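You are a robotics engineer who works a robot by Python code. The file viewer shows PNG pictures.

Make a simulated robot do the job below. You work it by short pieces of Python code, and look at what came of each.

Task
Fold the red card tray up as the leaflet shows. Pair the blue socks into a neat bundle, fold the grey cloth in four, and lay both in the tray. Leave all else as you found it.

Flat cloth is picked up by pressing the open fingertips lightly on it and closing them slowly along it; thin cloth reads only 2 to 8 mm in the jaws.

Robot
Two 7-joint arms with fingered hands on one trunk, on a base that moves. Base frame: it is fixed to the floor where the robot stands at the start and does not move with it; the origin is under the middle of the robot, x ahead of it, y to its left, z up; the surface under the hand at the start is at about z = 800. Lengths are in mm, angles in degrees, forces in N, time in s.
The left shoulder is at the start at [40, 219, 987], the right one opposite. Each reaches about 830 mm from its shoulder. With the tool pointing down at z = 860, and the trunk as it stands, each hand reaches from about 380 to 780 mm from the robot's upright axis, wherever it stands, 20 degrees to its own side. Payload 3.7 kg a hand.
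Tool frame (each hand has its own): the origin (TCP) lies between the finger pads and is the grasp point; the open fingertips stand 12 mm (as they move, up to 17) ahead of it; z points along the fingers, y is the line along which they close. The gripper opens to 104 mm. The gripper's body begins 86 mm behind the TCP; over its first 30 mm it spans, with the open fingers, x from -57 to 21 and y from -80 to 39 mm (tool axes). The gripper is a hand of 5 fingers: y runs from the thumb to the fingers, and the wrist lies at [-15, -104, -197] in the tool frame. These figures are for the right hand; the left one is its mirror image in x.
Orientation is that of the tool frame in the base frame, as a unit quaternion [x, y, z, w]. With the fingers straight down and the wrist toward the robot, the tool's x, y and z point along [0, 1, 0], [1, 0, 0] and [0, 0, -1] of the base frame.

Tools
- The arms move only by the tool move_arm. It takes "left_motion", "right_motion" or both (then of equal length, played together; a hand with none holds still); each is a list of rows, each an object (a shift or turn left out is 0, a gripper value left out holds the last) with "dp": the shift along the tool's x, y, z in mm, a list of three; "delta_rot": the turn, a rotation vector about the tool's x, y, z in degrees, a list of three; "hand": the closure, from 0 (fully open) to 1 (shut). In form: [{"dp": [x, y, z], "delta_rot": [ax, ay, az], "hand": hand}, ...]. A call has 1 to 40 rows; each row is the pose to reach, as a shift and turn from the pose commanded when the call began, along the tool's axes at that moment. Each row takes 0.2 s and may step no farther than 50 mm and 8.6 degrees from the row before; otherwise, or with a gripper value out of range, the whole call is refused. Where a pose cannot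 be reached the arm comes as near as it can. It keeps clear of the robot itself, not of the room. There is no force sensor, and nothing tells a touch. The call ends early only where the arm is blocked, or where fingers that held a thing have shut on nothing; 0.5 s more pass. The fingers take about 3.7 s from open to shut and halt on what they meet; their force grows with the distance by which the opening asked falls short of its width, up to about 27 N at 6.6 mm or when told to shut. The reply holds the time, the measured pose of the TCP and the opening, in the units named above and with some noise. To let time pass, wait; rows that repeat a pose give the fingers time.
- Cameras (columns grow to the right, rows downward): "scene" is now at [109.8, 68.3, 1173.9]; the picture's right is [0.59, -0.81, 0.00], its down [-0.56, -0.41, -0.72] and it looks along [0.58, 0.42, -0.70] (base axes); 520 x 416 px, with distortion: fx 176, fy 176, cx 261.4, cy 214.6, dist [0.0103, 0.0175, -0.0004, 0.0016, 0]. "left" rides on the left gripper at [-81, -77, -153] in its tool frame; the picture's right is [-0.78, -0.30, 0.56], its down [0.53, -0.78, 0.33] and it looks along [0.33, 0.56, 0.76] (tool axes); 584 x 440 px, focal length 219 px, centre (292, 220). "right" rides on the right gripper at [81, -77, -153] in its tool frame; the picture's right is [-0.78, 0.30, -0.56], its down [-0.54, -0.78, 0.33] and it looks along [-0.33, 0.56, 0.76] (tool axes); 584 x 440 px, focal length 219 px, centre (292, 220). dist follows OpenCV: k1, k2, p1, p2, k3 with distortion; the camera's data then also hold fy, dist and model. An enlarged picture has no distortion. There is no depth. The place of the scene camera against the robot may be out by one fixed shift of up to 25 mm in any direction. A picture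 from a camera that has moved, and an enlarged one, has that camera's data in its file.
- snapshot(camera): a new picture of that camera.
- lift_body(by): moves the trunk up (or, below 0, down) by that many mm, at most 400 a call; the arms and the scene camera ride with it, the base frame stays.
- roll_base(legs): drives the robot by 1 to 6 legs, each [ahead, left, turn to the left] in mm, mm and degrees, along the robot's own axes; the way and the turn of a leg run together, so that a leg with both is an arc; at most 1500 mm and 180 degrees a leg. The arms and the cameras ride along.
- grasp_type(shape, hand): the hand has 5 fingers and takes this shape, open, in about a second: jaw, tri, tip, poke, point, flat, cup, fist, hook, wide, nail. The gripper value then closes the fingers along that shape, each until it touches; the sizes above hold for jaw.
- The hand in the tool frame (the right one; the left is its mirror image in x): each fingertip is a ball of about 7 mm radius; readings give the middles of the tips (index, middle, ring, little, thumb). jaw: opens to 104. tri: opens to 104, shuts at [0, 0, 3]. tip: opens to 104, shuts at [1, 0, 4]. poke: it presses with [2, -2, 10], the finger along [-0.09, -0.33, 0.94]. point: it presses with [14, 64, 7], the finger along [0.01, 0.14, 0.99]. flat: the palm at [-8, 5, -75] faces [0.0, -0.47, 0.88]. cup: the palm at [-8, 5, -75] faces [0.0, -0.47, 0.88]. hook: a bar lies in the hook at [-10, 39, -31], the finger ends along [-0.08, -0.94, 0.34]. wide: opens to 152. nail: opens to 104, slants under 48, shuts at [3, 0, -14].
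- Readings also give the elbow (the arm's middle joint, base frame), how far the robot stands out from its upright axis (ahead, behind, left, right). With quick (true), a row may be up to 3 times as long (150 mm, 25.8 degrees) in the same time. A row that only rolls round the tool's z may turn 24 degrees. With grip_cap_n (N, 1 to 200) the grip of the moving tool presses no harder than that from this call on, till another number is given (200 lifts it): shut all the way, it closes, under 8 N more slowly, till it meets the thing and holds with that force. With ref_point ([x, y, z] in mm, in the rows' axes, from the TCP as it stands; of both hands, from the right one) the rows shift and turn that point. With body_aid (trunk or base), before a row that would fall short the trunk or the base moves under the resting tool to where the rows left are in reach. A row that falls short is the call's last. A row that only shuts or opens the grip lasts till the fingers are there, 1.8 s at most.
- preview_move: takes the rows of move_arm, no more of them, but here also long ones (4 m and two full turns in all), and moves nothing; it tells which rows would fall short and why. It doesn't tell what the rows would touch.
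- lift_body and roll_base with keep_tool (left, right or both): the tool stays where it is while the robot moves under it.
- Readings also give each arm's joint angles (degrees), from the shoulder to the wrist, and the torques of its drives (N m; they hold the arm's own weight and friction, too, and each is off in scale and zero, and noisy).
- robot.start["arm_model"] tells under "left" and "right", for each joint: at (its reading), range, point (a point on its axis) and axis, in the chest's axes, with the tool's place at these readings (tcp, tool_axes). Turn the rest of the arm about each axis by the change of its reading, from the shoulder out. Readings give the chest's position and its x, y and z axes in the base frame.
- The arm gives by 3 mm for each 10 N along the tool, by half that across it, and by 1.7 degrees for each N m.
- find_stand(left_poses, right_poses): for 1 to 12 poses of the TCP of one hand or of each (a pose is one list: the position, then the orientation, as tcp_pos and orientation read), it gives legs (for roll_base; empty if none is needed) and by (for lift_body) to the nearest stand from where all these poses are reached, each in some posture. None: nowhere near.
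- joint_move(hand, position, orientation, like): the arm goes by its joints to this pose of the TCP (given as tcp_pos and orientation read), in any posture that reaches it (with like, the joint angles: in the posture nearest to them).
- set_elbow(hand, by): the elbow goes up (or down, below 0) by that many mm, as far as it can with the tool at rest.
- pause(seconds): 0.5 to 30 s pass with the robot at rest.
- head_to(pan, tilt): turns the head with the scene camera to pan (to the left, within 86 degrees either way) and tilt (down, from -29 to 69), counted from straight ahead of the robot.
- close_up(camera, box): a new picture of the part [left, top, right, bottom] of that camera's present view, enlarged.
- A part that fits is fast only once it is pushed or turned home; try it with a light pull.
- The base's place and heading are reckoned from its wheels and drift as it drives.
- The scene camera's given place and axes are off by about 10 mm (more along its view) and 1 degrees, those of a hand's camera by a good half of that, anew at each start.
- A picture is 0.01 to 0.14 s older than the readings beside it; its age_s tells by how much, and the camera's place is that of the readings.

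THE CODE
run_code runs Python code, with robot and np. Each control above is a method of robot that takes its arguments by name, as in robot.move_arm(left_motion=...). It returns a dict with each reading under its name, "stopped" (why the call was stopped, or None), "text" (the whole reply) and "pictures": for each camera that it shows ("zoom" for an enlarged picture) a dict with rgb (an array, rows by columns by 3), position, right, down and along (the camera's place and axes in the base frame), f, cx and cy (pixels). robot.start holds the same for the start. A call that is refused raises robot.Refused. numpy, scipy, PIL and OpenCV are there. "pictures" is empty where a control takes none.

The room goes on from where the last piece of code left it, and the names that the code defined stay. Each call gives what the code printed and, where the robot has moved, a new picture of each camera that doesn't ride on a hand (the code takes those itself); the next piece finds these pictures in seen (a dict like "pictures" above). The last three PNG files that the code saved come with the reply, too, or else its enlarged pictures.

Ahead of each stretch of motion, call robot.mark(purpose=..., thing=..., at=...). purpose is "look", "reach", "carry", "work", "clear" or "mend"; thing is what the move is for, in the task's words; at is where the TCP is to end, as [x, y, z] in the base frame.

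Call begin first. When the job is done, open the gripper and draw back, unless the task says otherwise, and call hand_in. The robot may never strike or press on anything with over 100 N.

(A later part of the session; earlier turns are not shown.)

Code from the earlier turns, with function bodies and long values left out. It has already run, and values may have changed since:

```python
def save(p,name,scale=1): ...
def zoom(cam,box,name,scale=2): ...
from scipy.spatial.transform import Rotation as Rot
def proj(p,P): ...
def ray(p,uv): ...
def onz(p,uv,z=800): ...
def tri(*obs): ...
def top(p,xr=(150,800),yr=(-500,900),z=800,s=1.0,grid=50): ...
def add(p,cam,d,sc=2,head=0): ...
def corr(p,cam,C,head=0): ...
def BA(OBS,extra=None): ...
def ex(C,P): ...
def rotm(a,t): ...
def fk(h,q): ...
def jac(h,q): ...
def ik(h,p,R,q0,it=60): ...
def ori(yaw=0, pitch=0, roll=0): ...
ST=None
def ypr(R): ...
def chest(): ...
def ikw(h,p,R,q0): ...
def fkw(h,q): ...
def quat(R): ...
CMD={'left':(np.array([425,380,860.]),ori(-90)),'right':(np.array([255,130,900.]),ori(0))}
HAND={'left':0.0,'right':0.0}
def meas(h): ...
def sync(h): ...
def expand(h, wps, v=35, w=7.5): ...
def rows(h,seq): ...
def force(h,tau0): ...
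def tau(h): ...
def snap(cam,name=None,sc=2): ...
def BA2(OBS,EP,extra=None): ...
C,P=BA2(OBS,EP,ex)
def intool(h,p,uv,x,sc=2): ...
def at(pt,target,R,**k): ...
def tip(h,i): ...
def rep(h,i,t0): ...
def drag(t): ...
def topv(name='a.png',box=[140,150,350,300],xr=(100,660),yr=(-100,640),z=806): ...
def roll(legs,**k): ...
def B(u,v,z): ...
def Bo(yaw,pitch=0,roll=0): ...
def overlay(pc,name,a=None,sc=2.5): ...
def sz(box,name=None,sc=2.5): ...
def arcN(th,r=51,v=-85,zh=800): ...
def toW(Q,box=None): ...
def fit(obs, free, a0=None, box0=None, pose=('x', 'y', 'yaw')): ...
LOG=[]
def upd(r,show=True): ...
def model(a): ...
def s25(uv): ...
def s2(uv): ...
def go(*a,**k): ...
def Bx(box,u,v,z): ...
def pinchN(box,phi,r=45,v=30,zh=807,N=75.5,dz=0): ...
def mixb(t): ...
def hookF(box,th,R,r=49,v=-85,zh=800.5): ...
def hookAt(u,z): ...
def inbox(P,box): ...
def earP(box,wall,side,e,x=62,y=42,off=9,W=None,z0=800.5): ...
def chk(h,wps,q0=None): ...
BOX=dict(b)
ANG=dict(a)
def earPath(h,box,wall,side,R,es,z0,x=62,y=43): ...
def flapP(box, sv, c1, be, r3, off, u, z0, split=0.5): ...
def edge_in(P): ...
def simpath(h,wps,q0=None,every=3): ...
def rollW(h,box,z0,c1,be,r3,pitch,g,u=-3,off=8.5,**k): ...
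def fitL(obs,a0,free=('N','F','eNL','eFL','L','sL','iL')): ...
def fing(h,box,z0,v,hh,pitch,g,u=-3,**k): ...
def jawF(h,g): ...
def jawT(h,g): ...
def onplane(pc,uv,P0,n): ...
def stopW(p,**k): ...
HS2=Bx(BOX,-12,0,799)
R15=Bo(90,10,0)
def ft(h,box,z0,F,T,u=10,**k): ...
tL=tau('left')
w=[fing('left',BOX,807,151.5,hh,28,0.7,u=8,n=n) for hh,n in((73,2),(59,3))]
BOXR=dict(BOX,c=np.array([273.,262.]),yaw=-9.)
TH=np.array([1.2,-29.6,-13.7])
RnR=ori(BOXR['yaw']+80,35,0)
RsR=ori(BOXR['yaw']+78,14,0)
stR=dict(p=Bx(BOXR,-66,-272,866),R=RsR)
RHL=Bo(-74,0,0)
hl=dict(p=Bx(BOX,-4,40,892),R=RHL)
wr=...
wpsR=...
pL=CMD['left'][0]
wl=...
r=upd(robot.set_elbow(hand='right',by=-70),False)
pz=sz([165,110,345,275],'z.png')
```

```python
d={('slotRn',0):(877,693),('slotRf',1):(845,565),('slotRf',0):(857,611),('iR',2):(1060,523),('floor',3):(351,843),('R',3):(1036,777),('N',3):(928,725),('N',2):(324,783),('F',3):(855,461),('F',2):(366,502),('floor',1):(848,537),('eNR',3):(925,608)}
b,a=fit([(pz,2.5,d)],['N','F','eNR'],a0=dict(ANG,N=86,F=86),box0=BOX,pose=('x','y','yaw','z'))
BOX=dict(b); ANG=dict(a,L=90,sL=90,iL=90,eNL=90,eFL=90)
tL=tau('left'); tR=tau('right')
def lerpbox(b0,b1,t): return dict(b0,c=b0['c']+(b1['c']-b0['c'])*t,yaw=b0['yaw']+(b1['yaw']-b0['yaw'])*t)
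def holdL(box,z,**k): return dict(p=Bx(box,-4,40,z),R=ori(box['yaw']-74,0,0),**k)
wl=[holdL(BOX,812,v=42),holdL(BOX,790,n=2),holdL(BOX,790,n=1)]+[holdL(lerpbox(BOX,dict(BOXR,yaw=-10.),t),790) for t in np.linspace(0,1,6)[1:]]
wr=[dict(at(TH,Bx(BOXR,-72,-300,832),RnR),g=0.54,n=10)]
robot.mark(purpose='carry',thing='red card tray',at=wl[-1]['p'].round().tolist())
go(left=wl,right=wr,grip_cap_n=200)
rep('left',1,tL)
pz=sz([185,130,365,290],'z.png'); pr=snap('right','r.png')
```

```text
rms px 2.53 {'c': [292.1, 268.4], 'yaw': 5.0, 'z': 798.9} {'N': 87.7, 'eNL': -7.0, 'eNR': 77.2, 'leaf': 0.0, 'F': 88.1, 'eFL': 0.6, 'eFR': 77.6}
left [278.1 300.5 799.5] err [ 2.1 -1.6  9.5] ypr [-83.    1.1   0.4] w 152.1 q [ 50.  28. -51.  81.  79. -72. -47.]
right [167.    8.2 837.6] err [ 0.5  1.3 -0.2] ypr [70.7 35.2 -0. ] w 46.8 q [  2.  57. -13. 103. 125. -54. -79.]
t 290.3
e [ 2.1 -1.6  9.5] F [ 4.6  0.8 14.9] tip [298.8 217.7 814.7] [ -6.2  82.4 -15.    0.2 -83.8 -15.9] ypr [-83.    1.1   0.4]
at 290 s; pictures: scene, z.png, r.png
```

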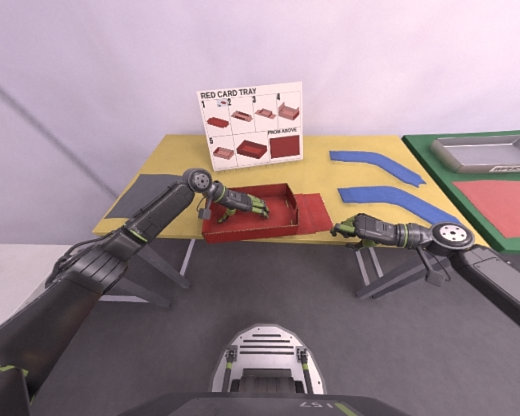

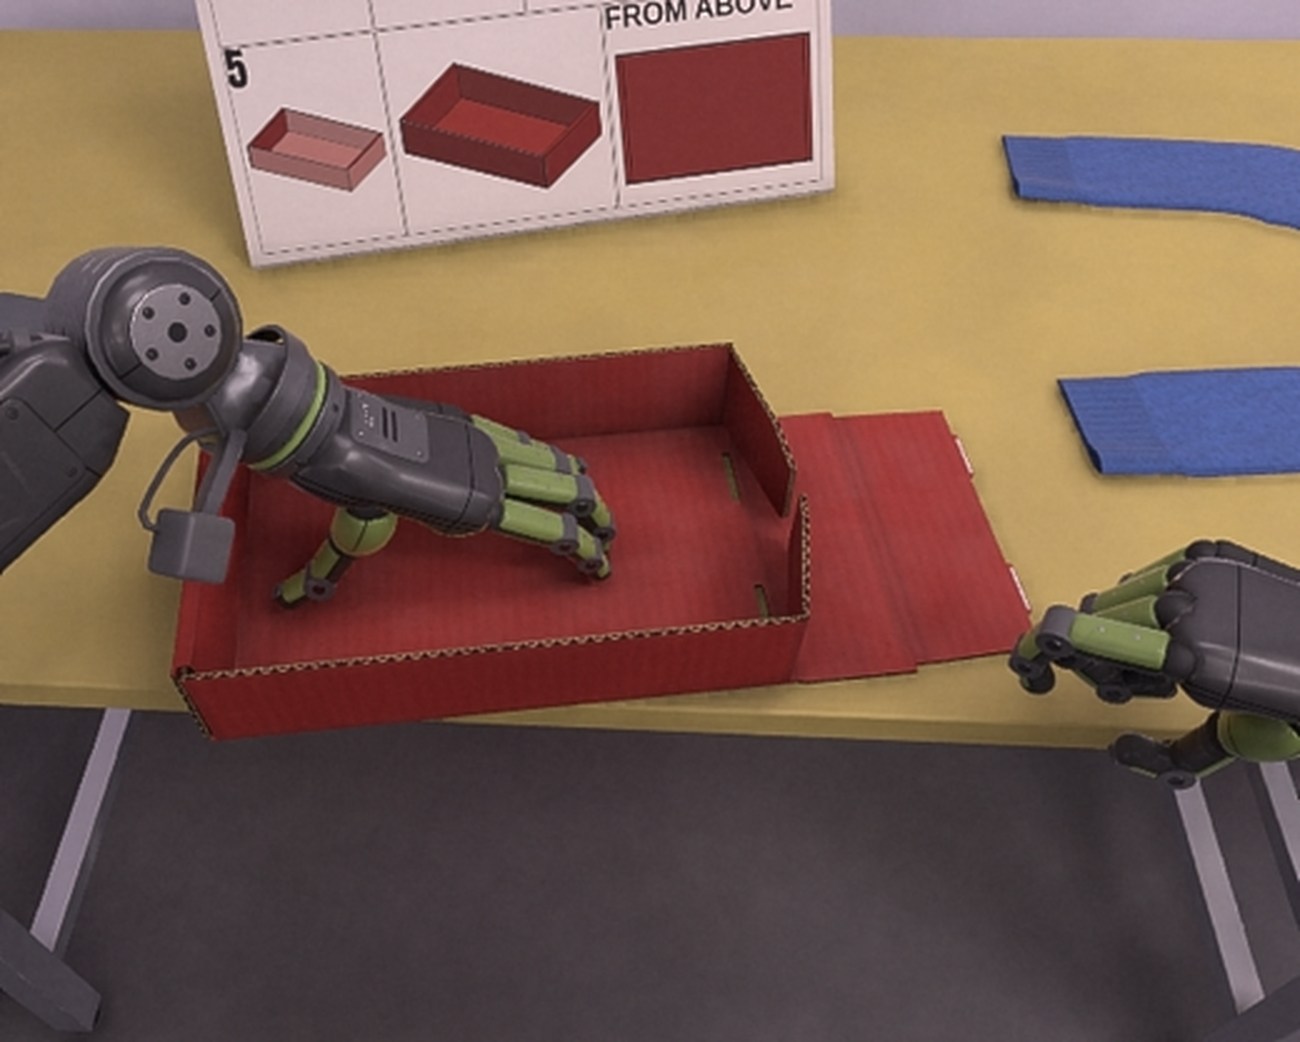

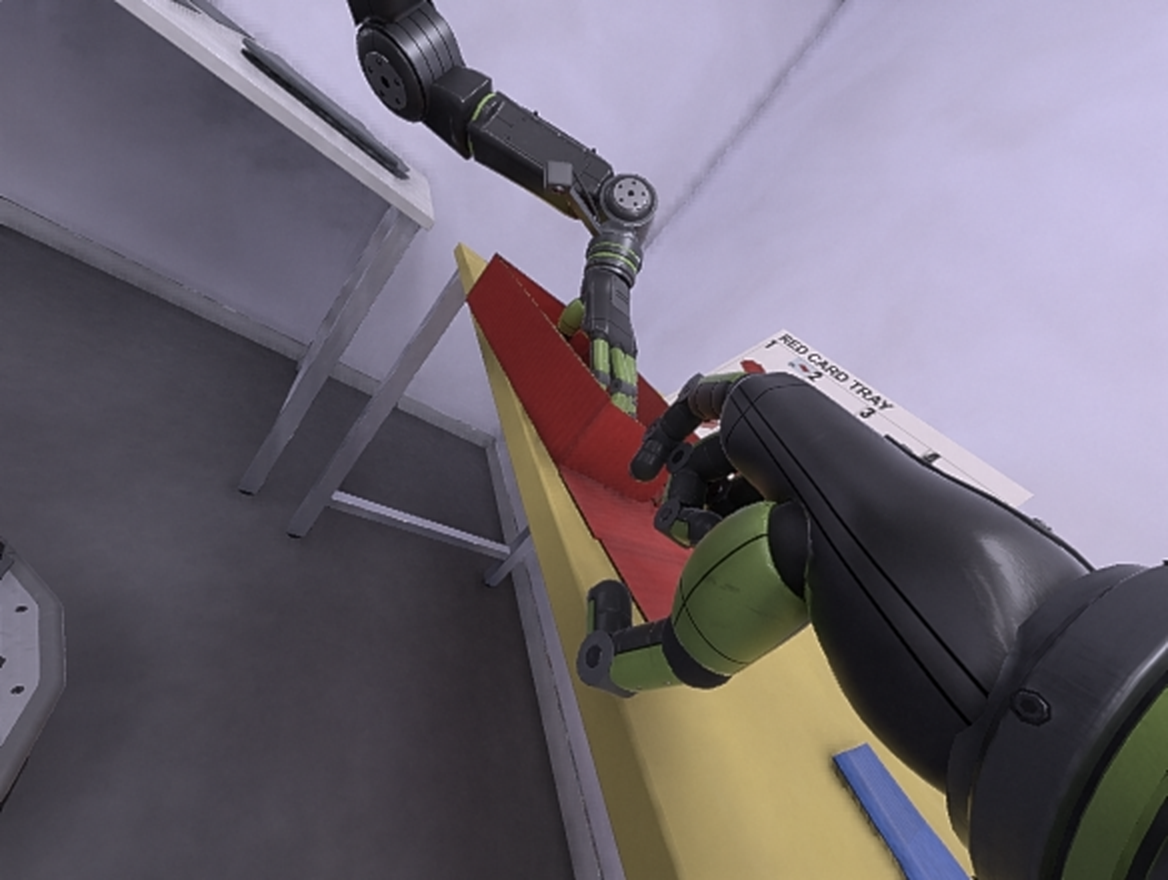

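```python
d={('slotRn',0):(755,586),('slotRf',1):(722,452),('slotRf',0):(734,501),('iR',2):(942,411),('floor',3):(213,739),('R',3):(918,671),('R',0):(795,682),('N',3):(806,619),('N',2):(186,679),('F',3):(732,346),('floor',1):(725,425),('eNR',3):(804,497)}
b,a=fit([(pz,2.5,d)],['N','F','eNR'],a0=dict(ANG,N=86,F=86),box0=dict(BOX,z=802.8),pose=('x','y','yaw'))
BOX=dict(b); ANG=dict(a)
THW=np.array([0.2,-83.8,-15.9]); IW=np.array([-6.2,82.4,-15.])
T0=tip('left',4); print(inbox(T0,BOX),inbox(tip('left',0),BOX))
# yaw of the hand (box frame) at which the index tip meets the near wall
for yy in np.arange(-105,-125,-2.):
    R=ori(BOX['yaw']+yy,7,0); print(yy,inbox(T0+R@(IW-THW),BOX).round(0),end='; ')
```

```text
rms px 1.92 {'c': [289.0, 269.1], 'yaw': 5.1, 'z': 802.8} {'N': 87.3, 'eNL': 90.0, 'eNR': 77.3, 'leaf': 0.0, 'F': 90.0, 'eFL': 90.0, 'eFR': 77.6, 'L': 90.0, 'sL': 90.0, 'iL': 90.0}
[-10.8 116.3 813.9] [-11.7 -50.  816. ]
-105.0 [-60. -41. 833.]; -107.0 [-65. -40. 833.]; -109.0 [-71. -38. 833.]; -111.0 [-76. -36. 833.]; -113.0 [-81. -33. 833.]; -115.0 [-86. -31. 833.]; -117.0 [-91. -28. 833.]; -119.0 [-96. -25. 833.]; -121.0 [-101.  -22.  833.]; -123.0 [-106.  -19.  833.];
at 290 s; pictures: none, as the robot has not moved
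```

```python
import inspect
print(BOX,BOXR,ANG)
print(CMD,HAND)
p=snap('scene','s0.png')
sz([165,110,345,275],'z0.png')
```

```text
{'c': array([289. , 269.1]), 'yaw': np.float64(5.116948988637345), 'z': 802.8} {'c': array([273., 262.]), 'yaw': -9.0, 'z': np.float64(802.4543309400987)} {'N': np.float64(87.32816815224281), 'eNL': 90, 'eNR': np.float64(77.34521558347674), 'leaf': 0, 'F': np.float64(89.972718891014), 'eFL': 90, 'eFR': np.float64(77.58788522818729), 'L': 90, 'sL': 90, 'iL': 90}
{'left': (array([276. , 302.1, 790. ]), array([[ 1. ,  0.1,  0. ],
       [ 0.1, -1. ,  0. ],
       [ 0. ,  0. , -1. ]])), 'right': (array([166.5,   6.9, 837.8]), array([[-0.9,  0.3,  0.2],
       [ 0.3,  0.8,  0.5],
       [-0. ,  0.6, -0.8]]))} {'left': 0.0, 'right': 0.54}
at 290 s; pictures: s0.png, z0.png
```

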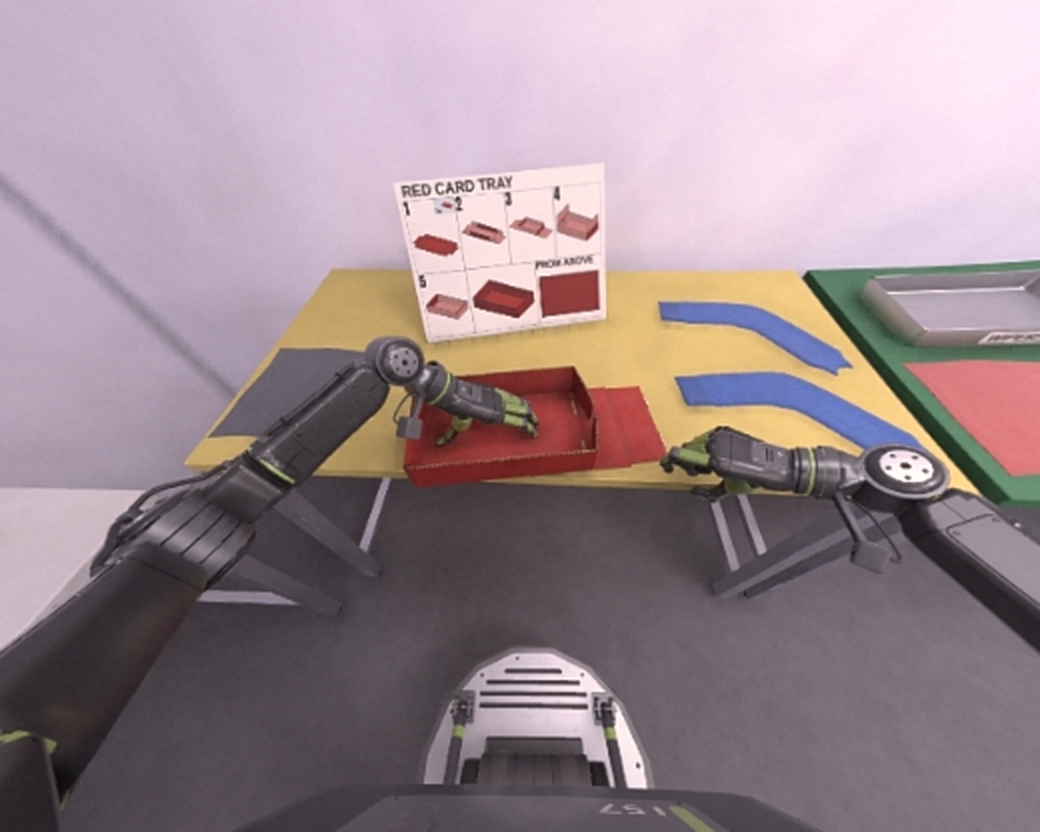

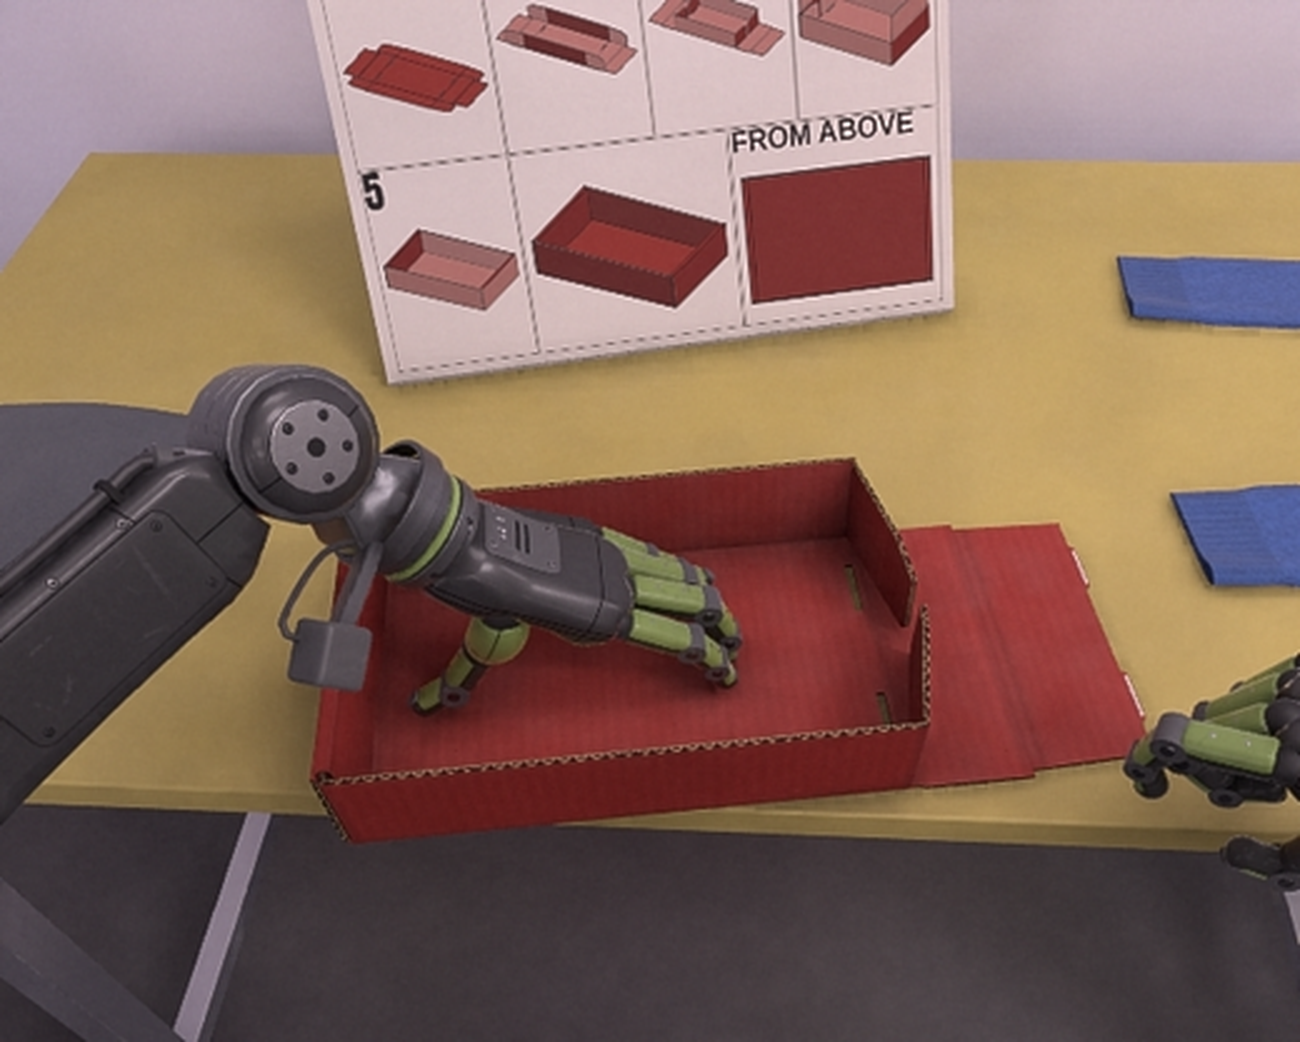

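```python
print(T0,THW,IW, ypr(CMD['left'][1]))
print(ST['left_joint angles'], ST['right_joint angles'])
Tp=np.r_[T0[:2],811.0]
wps=[at(THW,Tp,ori(-86,7,0),n=2)]+[at(THW,Tp,ori(y,7,0)) for y in (-93,-100,-107,-112,-117,-121)]
for w in wps: print(w['p'].round(0), inbox(w['p']+w['R']@IW,BOX).round(0))
simpath('left',wps,every=1)
print(np.array(ST['left_fingertips']))
```

```text
[268.  384.  813.9] [  0.2 -83.8 -15.9] [ -6.2  82.4 -15. ] [-84.  -0.   0.]
[49.7, 27.7, -50.6, 81.0, 79.2, -71.9, -47.3] [1.8, 57.0, -13.4, 103.0, 124.7, -54.0, -79.4]
[274. 299. 805.] [-20. -49. 830.]
[263. 299. 805.] [-40. -46. 830.]
[253. 300. 805.] [-60. -41. 830.]
[243. 303. 805.] [-79. -34. 830.]
[236. 305. 805.] [-92. -28. 830.]
[229. 308. 805.] [-104.  -20.  830.]
[224. 311. 805.] [-113.  -13.  830.]
0 [275. 301. 798.] [ 48.  28. -49.  80.  82. -72. -52.] elbow [ 35. 577. 959.] err 0.0
1 [274. 299. 805.] [ 47.  29. -47.  80.  86. -71. -55.] elbow [ 31. 580. 956.] err 0.0
2 [263. 299. 805.] [ 48.  28. -48.  79.  89. -75. -61.] elbow [ 35. 577. 959.] err 0.0
3 [253. 300. 805.] [ 49.  27. -49.  77.  91. -80. -67.] elbow [ 39. 573. 961.] err 0.0
4 [243. 303. 805.] [ 50.  27. -50.  76.  93. -84. -73.] elbow [ 43. 570. 964.] err 0.0
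5 [236. 305. 805.] [ 51.  26. -50.  74.  95. -87. -77.] elbow [ 46. 567. 966.] err 0.0
6 [229. 308. 805.] [ 52.  26. -51.  74.  96. -90. -81.] elbow [ 49. 565. 968.] err 0.0
7 [224. 311. 805.] [ 52.  25. -52.  73.  96. -92. -84.] elbow [ 51. 563. 970.] err 0.0
[[ -6.2  82.4 -15. ]
 [ 10.6  85.  -13.6]
 [ 27.4  82.6 -17.2]
 [ 46.   79.1 -37.8]
 [  0.2 -83.8 -15.9]]
at 290 s; pictures: none, as the robot has not moved
```

```python
robot.mark(purpose='work',thing='red card tray',at=[226,310,805])
wps=[at(THW,Tp,ori(-86,7,0),n=2)]+[at(THW,Tp,ori(y,7,0),n=1) for y in (-93,-100,-106,-110,-114,-117,-120)]
r=go(left=wps)
rep('left',4,tL); print(tip('left',0))
Z=sz([165,110,345,290],'z0.png')
```

```text
left [225.2 310.  808.2] err [-0.  -0.4  2.8] ypr [-119.8    6.5    0.1] w 151.8 q [ 53.  26. -52.  74.  96. -91. -82.]
right [167.7   8.2 837.8] err [1.2 1.3 0. ] ypr [70.6 35.2 -0.1] w 46.8 q [  2.  57. -13. 103. 125. -54. -79.]
t 292.6
e [-0.  -0.4  2.8] F [3.8 0.4 2.9] tip [266.3 383.1 813.2] [ -4.9  82.4 -13.5  -0.7 -82.8 -14.5] ypr [-119.8    6.5    0.1]
[181.  242.7 830.9]
at 293 s; pictures: scene, z0.png
```

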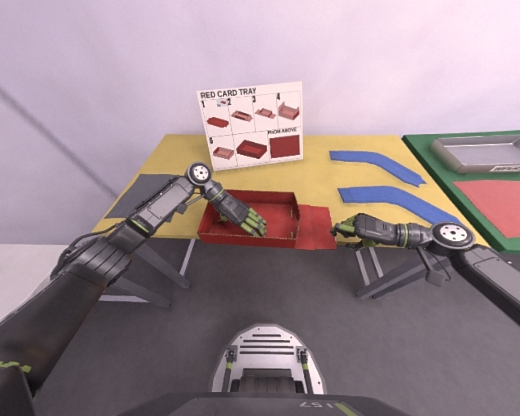

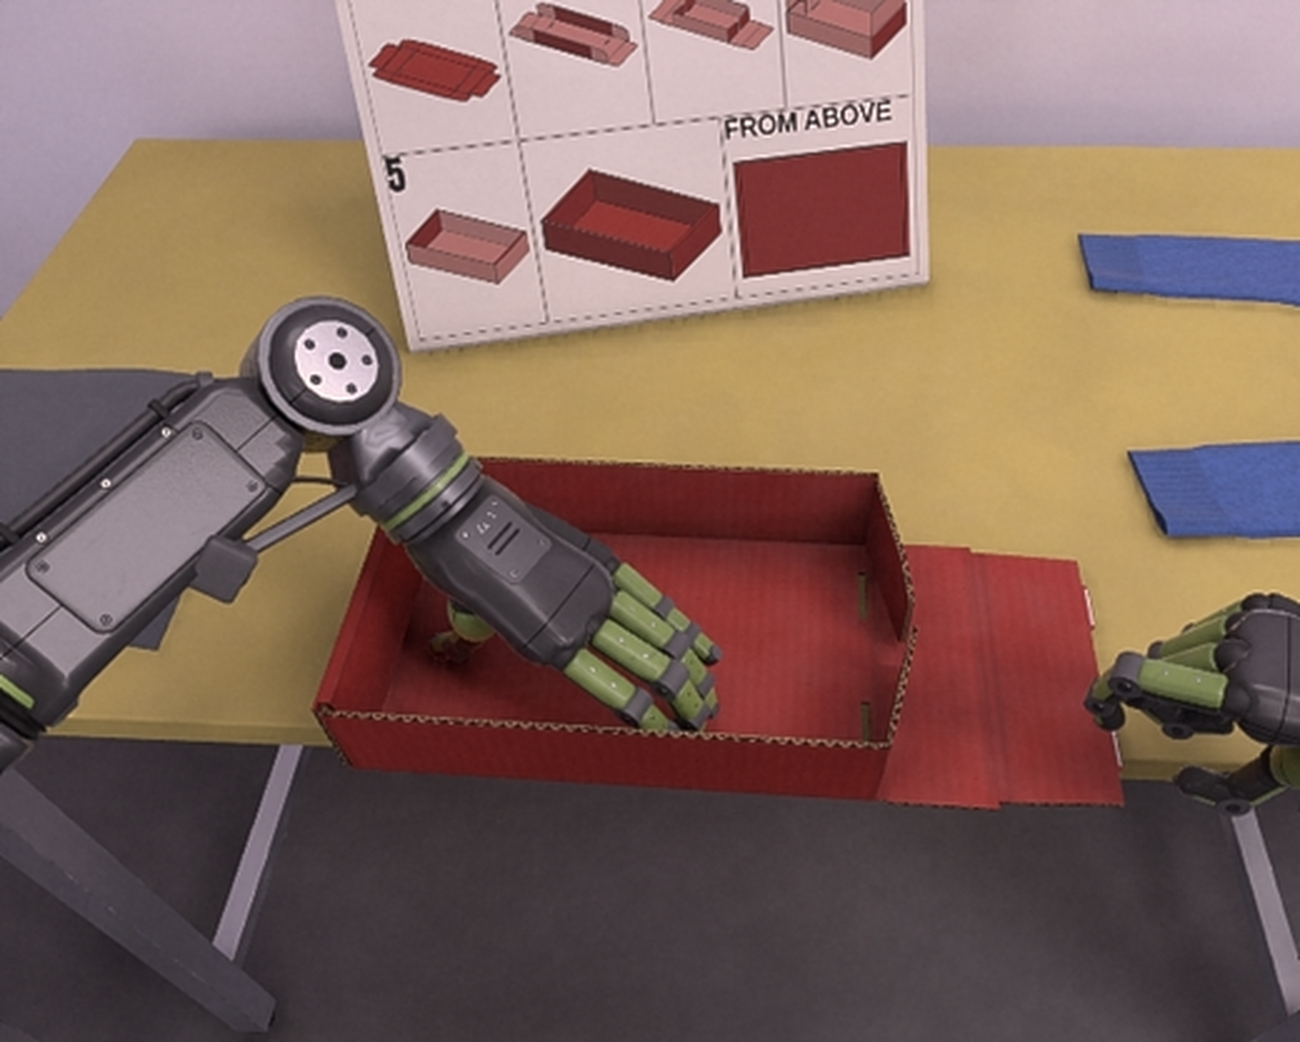

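```python
M=model(ANG)
for k,v in M.items(): print(k, np.round(v,1).tolist())
for nm,px in dict(flapNR=(1124,805),flapFR=(1077,561),stepN=(1000,808),stepF=(970,548),floorNR=(880,800),floorFR=(865,545),floorNL=(352,768)).items():
    P=onz(Z,(np.array(px)+0.5)/2.5-0.5,803); print(nm,P.round(1))
for px in [(1128,778),(1250,783),(100,738),(300,745)]:
    print(onz(Z,(np.array(px)+0.5)/2.5-0.5,802).round(1))
```

```text
floor [[-92.0, -148.5, 0.0], [92.0, -148.5, 0.0], [92.0, 148.5, 0.0], [-92.0, 148.5, 0.0]]
N [[-92.0, -146.0, 0.0], [-92.0, 146.0, 0.0], [-94.9, 146.0, 62.9], [-94.9, -146.0, 62.9]]
eNL [[-92.1, 146.0, 2.5], [-9.2, 146.0, 6.4], [-5.4, 146.0, 10.0], [-7.2, 146.0, 48.5], [-32.7, 146.0, 59.3], [-94.8, 146.0, 60.9]]
eNR [[-92.1, -146.0, 2.5], [-11.2, -164.2, 6.3], [-7.5, -165.1, 10.0], [-9.3, -165.1, 48.4], [-34.2, -159.6, 59.3], [-94.8, -146.0, 60.9]]
F [[92.0, -146.0, 0.0], [92.0, 146.0, 0.0], [92.0, 146.0, 63.0], [92.0, -146.0, 63.0]]
eFL [[92.0, 146.0, 2.5], [9.0, 146.0, 2.5], [5.0, 146.0, 6.0], [5.0, 146.0, 44.5], [30.0, 146.0, 56.5], [92.0, 146.0, 61.0]]
eFR [[92.0, -146.0, 2.5], [10.9, -163.8, 2.5], [7.0, -164.7, 6.0], [7.1, -164.7, 44.5], [31.5, -159.3, 56.5], [92.0, -146.0, 61.0]]
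L [[-93.5, 148.5, 0.0], [93.5, 148.5, 0.0], [93.5, 148.5, 63.5], [-93.5, 148.5, 63.5]]
sL [[-89.5, 148.5, 63.5], [89.5, 148.5, 63.5], [89.0, 141.5, 63.5], [-89.0, 141.5, 63.5]]
iL [[-89.0, 141.5, 63.5], [89.0, 141.5, 63.5], [85.8, 141.5, 2.5], [-85.8, 141.5, 2.5]]
slotLn [[-30.5, 139.3, 0.0], [-67.0, 139.3, 0.0], [-67.0, 143.7, 0.0], [-30.5, 143.7, 0.0]]
slotLf [[30.5, 139.3, 0.0], [67.0, 139.3, 0.0], [67.0, 143.7, 0.0], [30.5, 143.7, 0.0]]
R [[-93.5, -148.5, 0.0], [93.5, -148.5, 0.0], [93.5, -212.0, 0.0], [-93.5, -212.0, 0.0]]
sR [[-89.5, -212.0, 0.0], [89.5, -212.0, 0.0], [89.0, -219.0, 0.0], [-89.0, -219.0, 0.0]]
iR [[-89.0, -219.0, 0.0], [89.0, -219.0, 0.0], [85.8, -280.0, 0.0], [-85.8, -280.0, 0.0]]
slotRn [[-30.5, -139.3, 0.0], [-67.0, -139.3, 0.0], [-67.0, -143.7, 0.0], [-30.5, -143.7, 0.0]]
slotRf [[30.5, -139.3, 0.0], [67.0, -139.3, 0.0], [67.0, -143.7, 0.0], [30.5, -143.7, 0.0]]
flapNR [154.4  -3.7 803. ]
flapFR [325.9 -19.9 803. ]
stepN [154.2  63.4 803. ]
stepF [338.9  46.4 803. ]
floorNR [160.5 127.5 803. ]
floorFR [343.6 114.2 803. ]
floorNL [187.3 421.9 803. ]
[171.1 -10.7 802. ]
[166.4 -76.1 802. ]
[211.1 573.5 802. ]
[203.5 455.2 802. ]
at 293 s; pictures: none, as the robot has not moved
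```

```python
b0=dict(c=np.array([265.,268.]),yaw=-5.5,z=802.8)
BOX,ANG=fit([(Z,2.5,{('iR',3):(1124,805),('iR',2):(1077,561),('R',3):(1000,808),('R',2):(970,548),('F',0):(865,545),('F',3):(878,474),('N',3):(890,746),('N',0):(878,799),('N',2):(318,712),('N',1):(352,766),('eFR',3):(912,588)})],['N','F','eFR'],ANG,b0)
print(Bx(BOX,-85.8,-280,0), 186+0.062*Bx(BOX,-85.8,-280,0)[1])
for px in [(1125,758),(1200,760),(100,718),(300,724)]:
    print(onz(Z,(np.array(px)+0.5)/2.5-0.5,802).round(1))
print(tip('right',4), inbox(tip('right',4),BOX), np.array(ST['right_fingertips']))
print(len(LOG))
```

```text
rms px 1.7 {'c': [266.2, 266.9], 'yaw': -5.3, 'z': 802.8} {'N': 87.8, 'eNL': 90.0, 'eNR': 77.3, 'leaf': 0.0, 'F': 83.1, 'eFL': 90.0, 'eFR': 78.6, 'L': 90.0, 'sL': 90.0, 'iL': 90.0}
[154.8  -3.9   0. ] 185.75818048233805
[183.5 -12.4 802. ]
[181.2 -53.5 802. ]
[224.7 578.  802. ]
[217.6 458.2 802. ]
[155.1 -23.1 831.6] [ -83.7 -299.1  831.6] [[  0.1  30.8 -14.4]
 [ -9.2  -4.2 -47.1]
 [-25.2  -6.9 -54.7]
 [-36.1  -8.1 -61.6]
 [  1.5 -31.1 -14.4]]
100
at 293 s; pictures: none, as the robot has not moved
```

```python
print(LOG[-1].keys())
for i,L in enumerate(LOG):
    if 'left_tcp_pos' not in L: continue
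    t=L.get('time',L.get('t'))
    if i<62: continue
    R=Rot.from_quat(L['left_orientation']).as_matrix(); p=np.array(L['left_tcp_pos']); f=np.array(L['left_fingertips'])
    Rr=Rot.from_quat(L['right_orientation']).as_matrix(); pr=np.array(L['right_tcp_pos']); fr=np.array(L['right_fingertips'])
    print(i,t,'L',p.round(0),np.round(ypr(R)),'idx',(p+R@f[0]).round(0),'mid',(p+R@f[1]).round(0),'th',(p+R@f[4]).round(0),'w',L.get('left_opening',L.get('left_width')),'| R',pr.round(0),np.round(ypr(Rr)),(pr+Rr@fr[0]).round(0))
```

```text
dict_keys(['stopped', 'time_s', 'left_tcp_pos', 'left_orientation', 'left_width', 'left_shape', 'left_fingertips', 'left_joint angles', 'left_joint torques', 'left_elbow', 'right_tcp_pos', 'right_orientation', 'right_width', 'right_shape', 'right_fingertips', 'right_joint angles', 'right_joint torques', 'right_elbow', "left joints allow a turn about the tool's z of", 'trunk travel left (down, up)', 'robot x, y, heading', 'stands out', 'chest position', 'chest axes', 'head pan, tilt'])
62 None L [214. 380. 929.] [-75.  35.  -0.] idx [217. 366. 956.] mid [215. 411. 965.] th [205. 410. 923.] w 42.3 | R [296. 218. 792.] [105.   1.  -0.] [269. 295. 809.]
63 None L [218. 336. 905.] [-75.  20.  -0.] idx [222. 316. 928.] mid [221. 358. 948.] th [208. 367. 908.] w 42.0 | R [296. 218. 792.] [105.   1.  -0.] [268. 296. 809.]
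64 None L [217. 336. 879.] [-75.   4.  -0.] idx [223. 310. 895.] mid [224. 345. 925.] th [208. 363. 892.] w 41.4 | R [296. 218. 792.] [105.   1.  -0.] [268. 295. 809.]
65 None L [249. 531. 915.] [-85.  35.  -0.] idx [249. 517. 943.] mid [255. 562. 951.] th [246. 563. 911.] w 42.0 | R [296. 218. 792.] [105.   1.  -1.] [268. 295. 809.]
66 None L [249. 531. 915.] [-85.  35.  -0.] idx [247. 482. 946.] mid [264. 487. 942.] th [244. 576. 881.] w 97.2 | R [296. 218. 792.] [105.   1.  -1.] [268. 295. 809.]
67 None L [259. 413. 892.] [-85.  23.  -0.] idx [257. 377. 903.] mid [273. 378. 903.] th [257. 448. 875.] w 59.7 | R [296. 218. 792.] [105.   1.  -0.] [268. 296. 808.]
68 None L [260. 407. 878.] [-85.  25.   0.] idx [257. 380. 887.] mid [273. 384. 887.] th [258. 414. 878.] w 34.5 | R [296. 218. 792.] [105.   1.  -1.] [268. 295. 809.]
69 None L [261. 394. 887.] [-85.  54.   0.] idx [258. 369. 913.] mid [275. 368. 917.] th [259. 415. 854.] w 63.0 | R [296. 218. 792.] [105.   1.  -0.] [269. 296. 809.]
70 None L [261. 406. 867.] [-85.  43.   0.] idx [258. 371. 893.] mid [275. 370. 896.] th [258. 437. 834.] w 75.9 | R [296. 218. 792.] [105.   1.  -1.] [268. 295. 809.]
71 None L [262. 397. 877.] [-85.  21.   1.] idx [260. 354. 889.] mid [275. 361. 889.] th [258. 436. 859.] w 69.3 | R [295. 218. 792.] [105.   1.  -1.] [268. 295. 809.]
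72 None L [249. 528. 880.] [-85.  38.  -0.] idx [247. 484. 910.] mid [263. 484. 911.] th [245. 570. 844.] w 95.4 | R [296. 218. 792.] [105.   1.  -0.] [269. 296. 809.]
73 None L [250. 528. 880.] [-85.  38.  -0.] idx [248. 484. 910.] mid [265. 484. 910.] th [246. 570. 843.] w 95.4 | R [272. 294. 839.] [95. -0.  0.] [259. 376. 854.]
74 None L [250. 528. 880.] [-85.  38.  -0.] idx [248. 484. 909.] mid [265. 484. 910.] th [246. 570. 843.] w 95.4 | R [272. 294. 839.] [95. -0.  0.] [270. 298. 835.]
75 None L [249. 529. 880.] [-85.  38.  -0.] idx [247. 484. 910.] mid [263. 484. 910.] th [245. 570. 843.] w 95.4 | R [270. 327. 810.] [95.  1. -0.] [267. 322. 807.]
76 None L [276. 400. 882.] [-85.  30.   0.] idx [274. 357. 903.] mid [289. 365. 900.] th [272. 438. 857.] w 74.4 | R [270. 317. 807.] [95. 26. -0.] [268. 320. 804.]
77 None L [274. 425. 874.] [-85.  29.   1.] idx [271. 385. 891.] mid [288. 384. 892.] th [269. 462. 850.] w 76.8 | R [270. 324. 810.] [95.  1. -1.] [267. 323. 807.]
78 None L [274. 424. 865.] [-85.  22.   1.] idx [271. 381. 877.] mid [289. 382. 879.] th [270. 465. 847.] w 76.2 | R [270. 323. 810.] [94.  1. -0.] [268. 323. 807.]
79 None L [275. 391. 867.] [-85.  19.   0.] idx [273. 357. 873.] mid [288. 360. 873.] th [273. 424. 853.] w 52.8 | R [275. 265. 809.] [95. 11. -0.] [272. 262. 807.]
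80 None L [275. 393. 869.] [-85.  25.   0.] idx [272. 360. 879.] mid [289. 361. 880.] th [272. 424. 853.] w 53.4 | R [275. 263. 809.] [95. 11. -0.] [272. 261. 806.]
81 None L [275. 391. 865.] [-85.   7.   1.] idx [272. 361. 865.] mid [289. 360. 866.] th [272. 422. 858.] w 46.8 | R [274. 261. 810.] [95. 11. -0.] [272. 262. 806.]
82 None L [274. 393. 877.] [-85.  24.   0.] idx [271. 362. 886.] mid [288. 362. 886.] th [272. 424. 861.] w 51.9 | R [275. 262. 810.] [95. 11. -0.] [272. 262. 806.]
83 None L [274. 400. 848.] [-85.  -0.   0.] idx [270. 378. 845.] mid [287. 377. 845.] th [272. 423. 845.] w 37.2 | R [275. 262. 810.] [95. 11. -0.] [272. 262. 806.]
84 None L [274. 408. 844.] [-85.  -4.   1.] idx [270. 393. 840.] mid [286. 393. 841.] th [273. 423. 845.] w 23.4 | R [275. 261. 810.] [95. 11. -0.] [272. 262. 806.]
85 None L [273. 410. 847.] [-85.  -4.   0.] idx [269. 395. 842.] mid [285. 395. 842.] th [272. 424. 847.] w 19.2 | R [275. 262. 809.] [95. 11. -0.] [272. 262. 806.]
86 None L [273. 412. 848.] [-85.   7.   0.] idx [268. 397. 847.] mid [286. 398. 847.] th [272. 424. 846.] w 18.3 | R [275. 262. 809.] [95. 11. -0.] [272. 263. 806.]
87 None L [274. 407. 841.] [-85. -17.   0.] idx [270. 392. 834.] mid [287. 393. 835.] th [273. 423. 844.] w 24.9 | R [275. 261. 810.] [95. 11. -0.] [274. 263. 807.]
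88 None L [273. 409. 843.] [-85. -18.   0.] idx [269. 390. 833.] mid [285. 392. 834.] th [271. 428. 846.] w 28.5 | R [276. 262. 810.] [95. 11. -0.] [273. 264. 806.]
89 None L [273. 409. 843.] [-85. -18.  -0.] idx [269. 393. 834.] mid [286. 392. 832.] th [272. 425. 846.] w 23.4 | R [276. 262. 810.] [95. 11. -0.] [273. 264. 806.]
90 None L [272. 420. 844.] [-85. -18.   0.] idx [268. 407. 836.] mid [285. 409. 837.] th [272. 427. 846.] w 14.1 | R [276. 262. 810.] [95. 11. -0.] [273. 266. 806.]
91 None L [273. 418. 841.] [-85. -21.   1.] idx [268. 409. 836.] mid [286. 410. 836.] th [272. 428. 843.] w 13.5 | R [276. 262. 810.] [95. 11. -1.] [273. 265. 806.]
92 None L [268. 439. 881.] [-85.  28.   0.] idx [264. 417. 888.] mid [280. 418. 889.] th [266. 458. 869.] w 31.8 | R [276. 263. 809.] [95. 11. -0.] [273. 266. 806.]
93 None L [268. 438. 869.] [-85.  29.   1.] idx [265. 414. 877.] mid [281. 416. 878.] th [267. 457. 856.] w 34.2 | R [276. 262. 810.] [95. 11. -1.] [273. 265. 806.]
94 None L [279. 306. 892.] [-68.   0.   0.] idx [289. 264. 888.] mid [305. 270. 889.] th [263. 347. 889.] w 72.3 | R [164.   2. 864.] [69. 14. -0.] [162.   5. 861.]
95 None L [280. 306. 892.] [-68.   0.   0.] idx [289. 264. 888.] mid [305. 270. 888.] th [263. 347. 889.] w 72.3 | R [164.   2. 864.] [69. 14. -0.] [162.   5. 861.]
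96 None L [280. 306. 892.] [-68.   0.   0.] idx [304. 228. 905.] mid [319. 235. 904.] th [250. 383. 906.] w 148.8 | R [164.   2. 864.] [69. 14. -0.] [162.   5. 861.]
97 None L [279. 306. 892.] [-68.   0.   0.] idx [304. 227. 906.] mid [320. 233. 905.] th [248. 384. 906.] w 151.8 | R [164.   2. 864.] [69. 14. -0.] [183.  55. 875.]
98 None L [278. 300. 800.] [-83.   1.   0.] idx [282. 218. 816.] mid [299. 218. 815.] th [268. 384. 814.] w 152.1 | R [167.   8. 838.] [71. 35. -0.] [172.  24. 867.]
99 None L [225. 310. 808.] [-120.    7.    0.] idx [181. 243. 831.] mid [195. 235. 831.] th [266. 383. 813.] w 151.8 | R [168.   8. 838.] [71. 35. -0.] [173.  24. 867.]
at 293 s; pictures: none, as the robot has not moved
```

```python
z0=798.5
TH=np.array([1.2,-29.6,-13.7])
RnR=Bo(80,35)
Rl=Bo(-86,0)
lw=[at(THW,Bx(BOX,-10.5,119,812),Bo(-107,7),n=1),at(THW,Bx(BOX,-10,123,812),Bo(-99,6),n=1),at(THW,Bx(BOX,-10,127,812),Bo(-91,4),n=1),at(THW,Bx(BOX,-10,130,810),Bo(-86,1),n=1),at(THW,Bx(BOX,-10,130,805),Rl,n=2),at(THW,Bx(BOX,-10,130,805),Rl,n=1)]
rw=[at(TH,Bx(BOX,-76,-301,812),RnR,g=0.6,n=2),at(TH,Bx(BOX,-76,-299,789),RnR,g=0.6,n=2),at(TH,Bx(BOX,-76,-285,786),RnR,g=0.6,n=1),at(TH,Bx(BOX,-75,-265,787),RnR,g=0.6,n=2)]
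print(lw[-1]['p'])
simpath('left',lw); q=simpath('right',rw)
lift=[at(TH,flapP(BOX,-1,c1,0,45,9,u,z0),RnR,n=1) for c1,u in ((4,-74),(12,-72),(22,-69),(34,-66),(46,-62),(58,-58),(70,-55),(81,-52),(90,-50))]
simpath('right',rw+lift,every=2)
```

```text
[266.1 313.5 789.1]
0 [230. 309. 806.] [ 52.  27. -51.  74.  96. -89. -80.] elbow [ 48. 568. 969.] err 0.0
3 [246. 308. 805.] [ 50.  28. -50.  77.  93. -82. -70.] elbow [ 41. 576. 966.] err 0.0
6 [266. 313. 796.] [ 50.  29. -52.  79.  85. -75. -57.] elbow [ 39. 581. 966.] err 0.0
9 [266. 314. 789.] [ 50.  29. -52.  79.  84. -75. -57.] elbow [ 39. 579. 965.] err 0.0
0 [169.   6. 828.] [  4.  56. -15. 100. 124. -57. -81.] elbow [-160. -255.  954.] err 0.0
3 [172.   7. 795.] [  6.  52. -18.  93. 123. -61. -86.] elbow [-151. -242.  937.] err 0.0
6 [177.  41. 793.] [  9.  49. -22.  96. 120. -57. -83.] elbow [-143. -232.  927.] err 0.0
0 [169.   6. 828.] [  4.  56. -15. 100. 124. -57. -81.] elbow [-160. -255.  954.] err 0.0
2 [172.   6. 806.] [  7.  53. -17.  95. 124. -61. -85.] elbow [-152. -246.  942.] err 0.0
4 [174.  21. 792.] [  7.  50. -19.  94. 122. -59. -85.] elbow [-148. -237.  932.] err 0.0
6 [177.  41. 793.] [  9.  49. -22.  96. 120. -57. -83.] elbow [-143. -232.  927.] err 0.0
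8 [180.  42. 819.] [ 10.  51. -21.  99. 120. -56. -78.] elbow [-139. -239.  937.] err 0.0
10 [187.  55. 861.] [ 15.  53. -22. 104. 118. -55. -70.] elbow [-125. -245.  949.] err 0.0
12 [198.  87. 897.] [ 22.  51. -26. 107. 113. -53. -60.] elbow [ -99. -240.  953.] err 0.0
14 [208. 128. 917.] [ 29.  48. -32. 109. 106. -50. -51.] elbow [ -69. -224.  951.] err 0.0
15 [211. 145. 920.] [ 32.  45. -34. 109. 103. -49. -47.] elbow [ -58. -215.  948.] err 0.0
at 293 s; pictures: none, as the robot has not moved
```

```python
robot.mark(purpose='reach',thing='red card tray right end flap',at=[177,41,793])
tR0=np.array(ST['right_joint torques'])
r=go(left=lw,right=rw)
rep('left',4,tL); rep('right',4,tR0)
print(inbox(tip('right',4),BOX))
Z=sz([215,160,395,290],'z0.png')
pr=snap('right','r0.png')
```

```text
left [265.9 311.5 799.2] err [-0.2 -2.  10.1] ypr [-91.8   0.9   0.4] w 152.1 q [ 50.  28. -51.  80.  84. -76. -57.]
right [176.9  42.6 793.7] err [0.3 1.9 0.9] ypr [74.6 35.3 -0. ] w 41.1 q [  9.  49. -22.  96. 120. -57. -83.]
t 295.1
e [-0.2 -2.  10.1] F [ 0.9 -0.4 16.2] tip [269.4 395.2 813.6] [ -6.7  82.2 -15.8   0.9 -83.5 -15.7] ypr [-91.8   0.9   0.4]
e [0.3 1.9 0.9] F [-0.6 -2.4 -0. ] tip [167.6  11.2 788.9] [  0.8  27.1 -13.    0.6 -29.5 -15. ] ypr [74.6 35.3 -0. ]
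[ -74.4 -263.8  788.9]
at 295 s; pictures: scene, z0.png, r0.png
```

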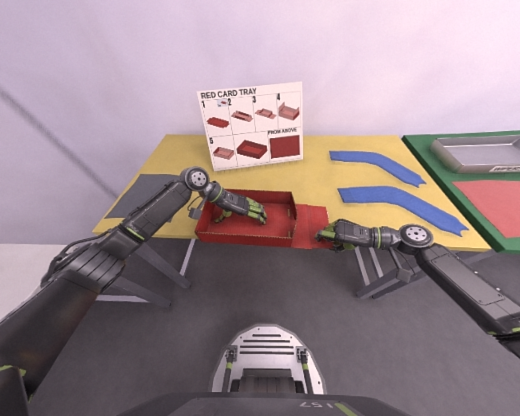

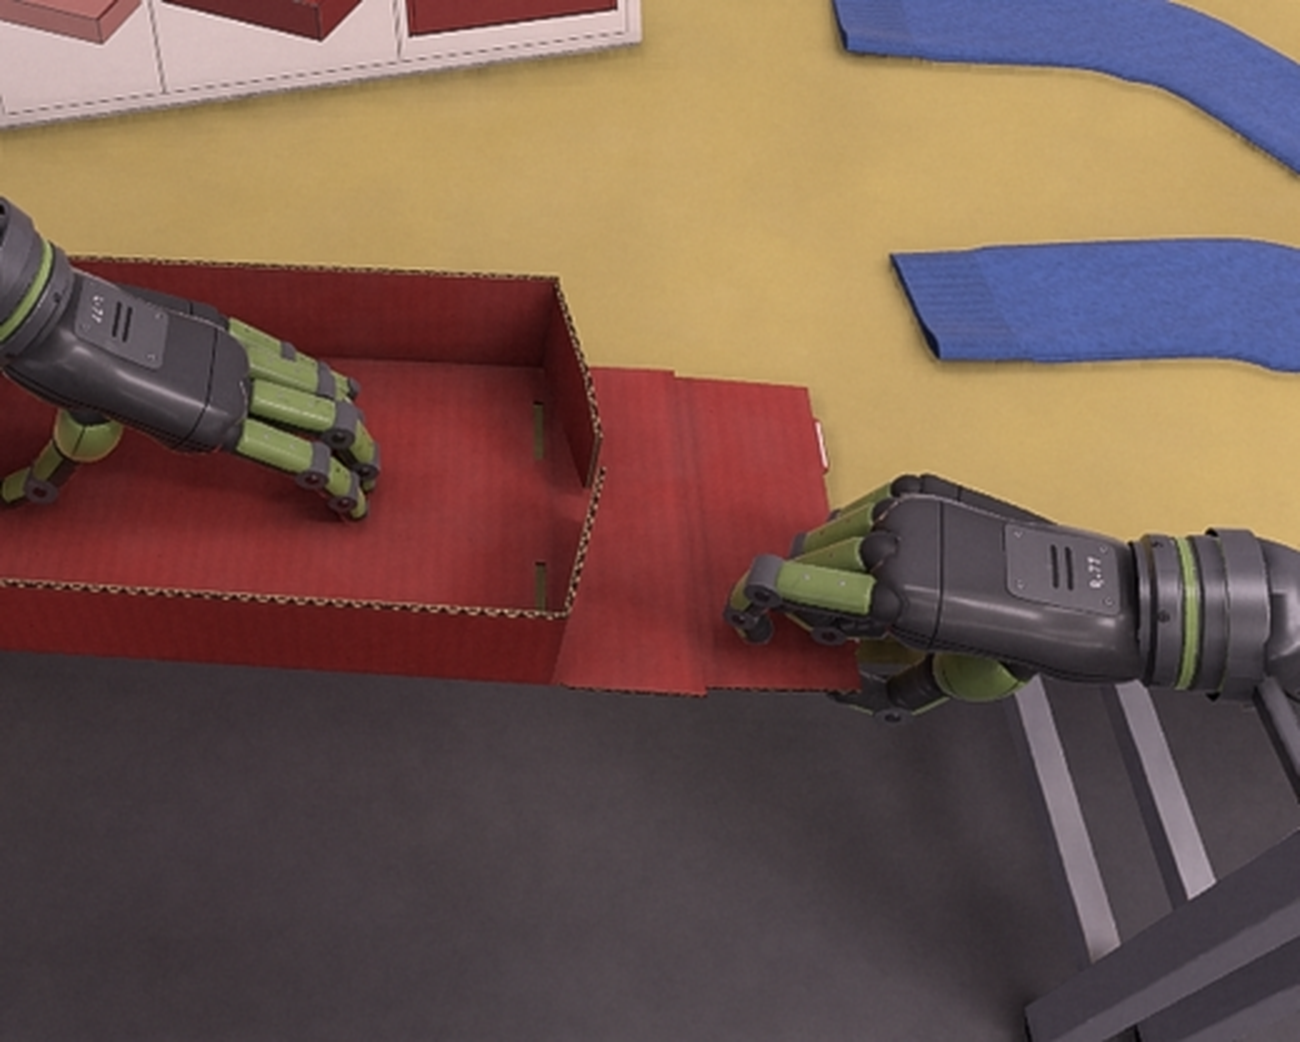

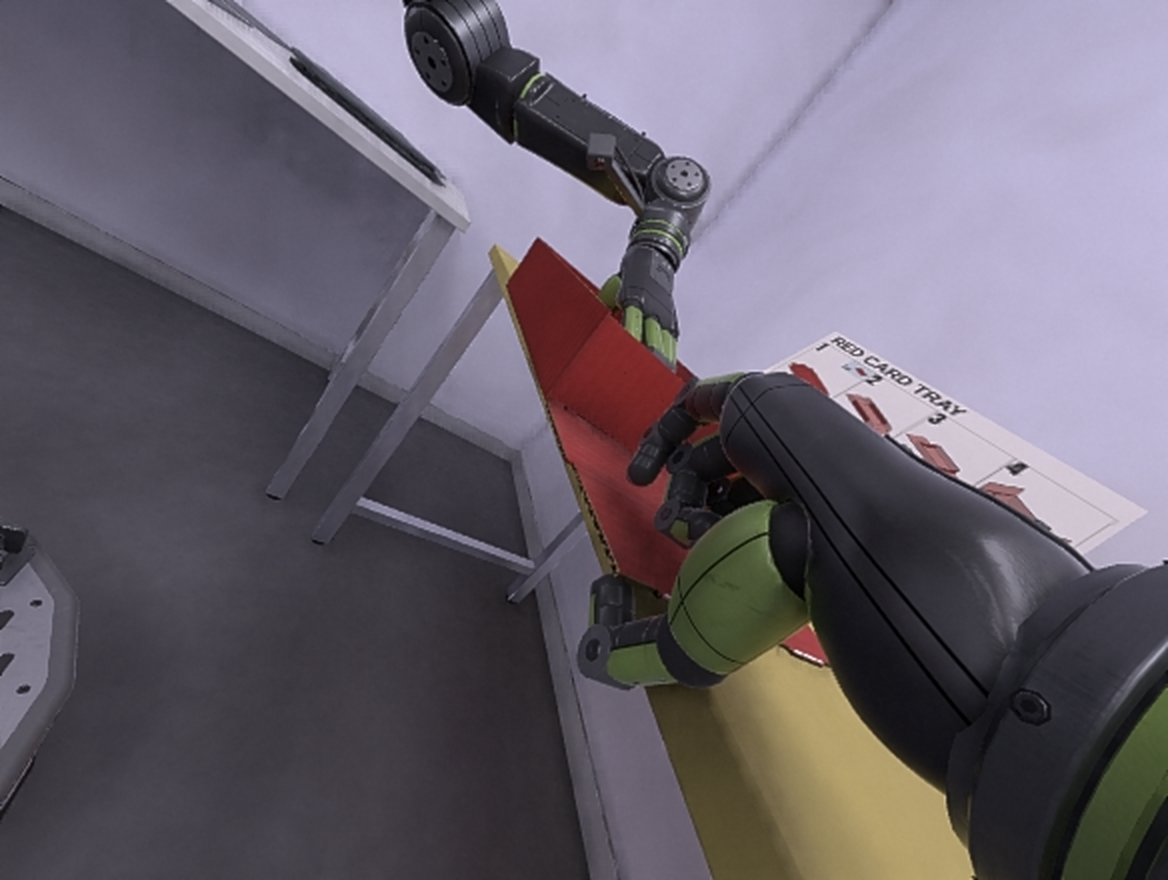

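```python
BOX,ANG=fit([(Z,2.5,{('iR',3):(860,691),('iR',2):(807,388),('R',3):(706,695),('R',2):(673,371),('F',0):(543,367),('F',3):(556,278),('N',3):(568,614),('N',0):(553,684),('eFR',3):(598,424)})],['N','F','eFR'],ANG,BOX)
print(inbox(tip('right',4),BOX), inbox(tip('left',4),BOX))
prc=corr(pr,'right',C)
for k in (3,):
    print(proj(prc,toW(model(ANG)['iR'][k],BOX))*2, proj(prc,tip('right',4))*2, proj(prc,toW(model(ANG)['R'][3],BOX))*2)
Zr=zoom('right',[250,220,370,350],'r1.png',2)
```

```text
rms px 1.67 {'c': [268.4, 276.6], 'yaw': -5.2, 'z': 802.8} {'N': 89.0, 'eNL': 90.0, 'eNR': 77.3, 'leaf': 0.0, 'F': 84.0, 'eFL': 90.0, 'eFR': 78.5, 'L': 90.0, 'sL': 90.0, 'iL': 90.0}
[ -76.2 -273.5  788.9] [ -9.8 118.2 813.6]
[612.9 568.7] [603.1 586.7] [560.1 454.4]
at 295 s; pictures: r1.png
```

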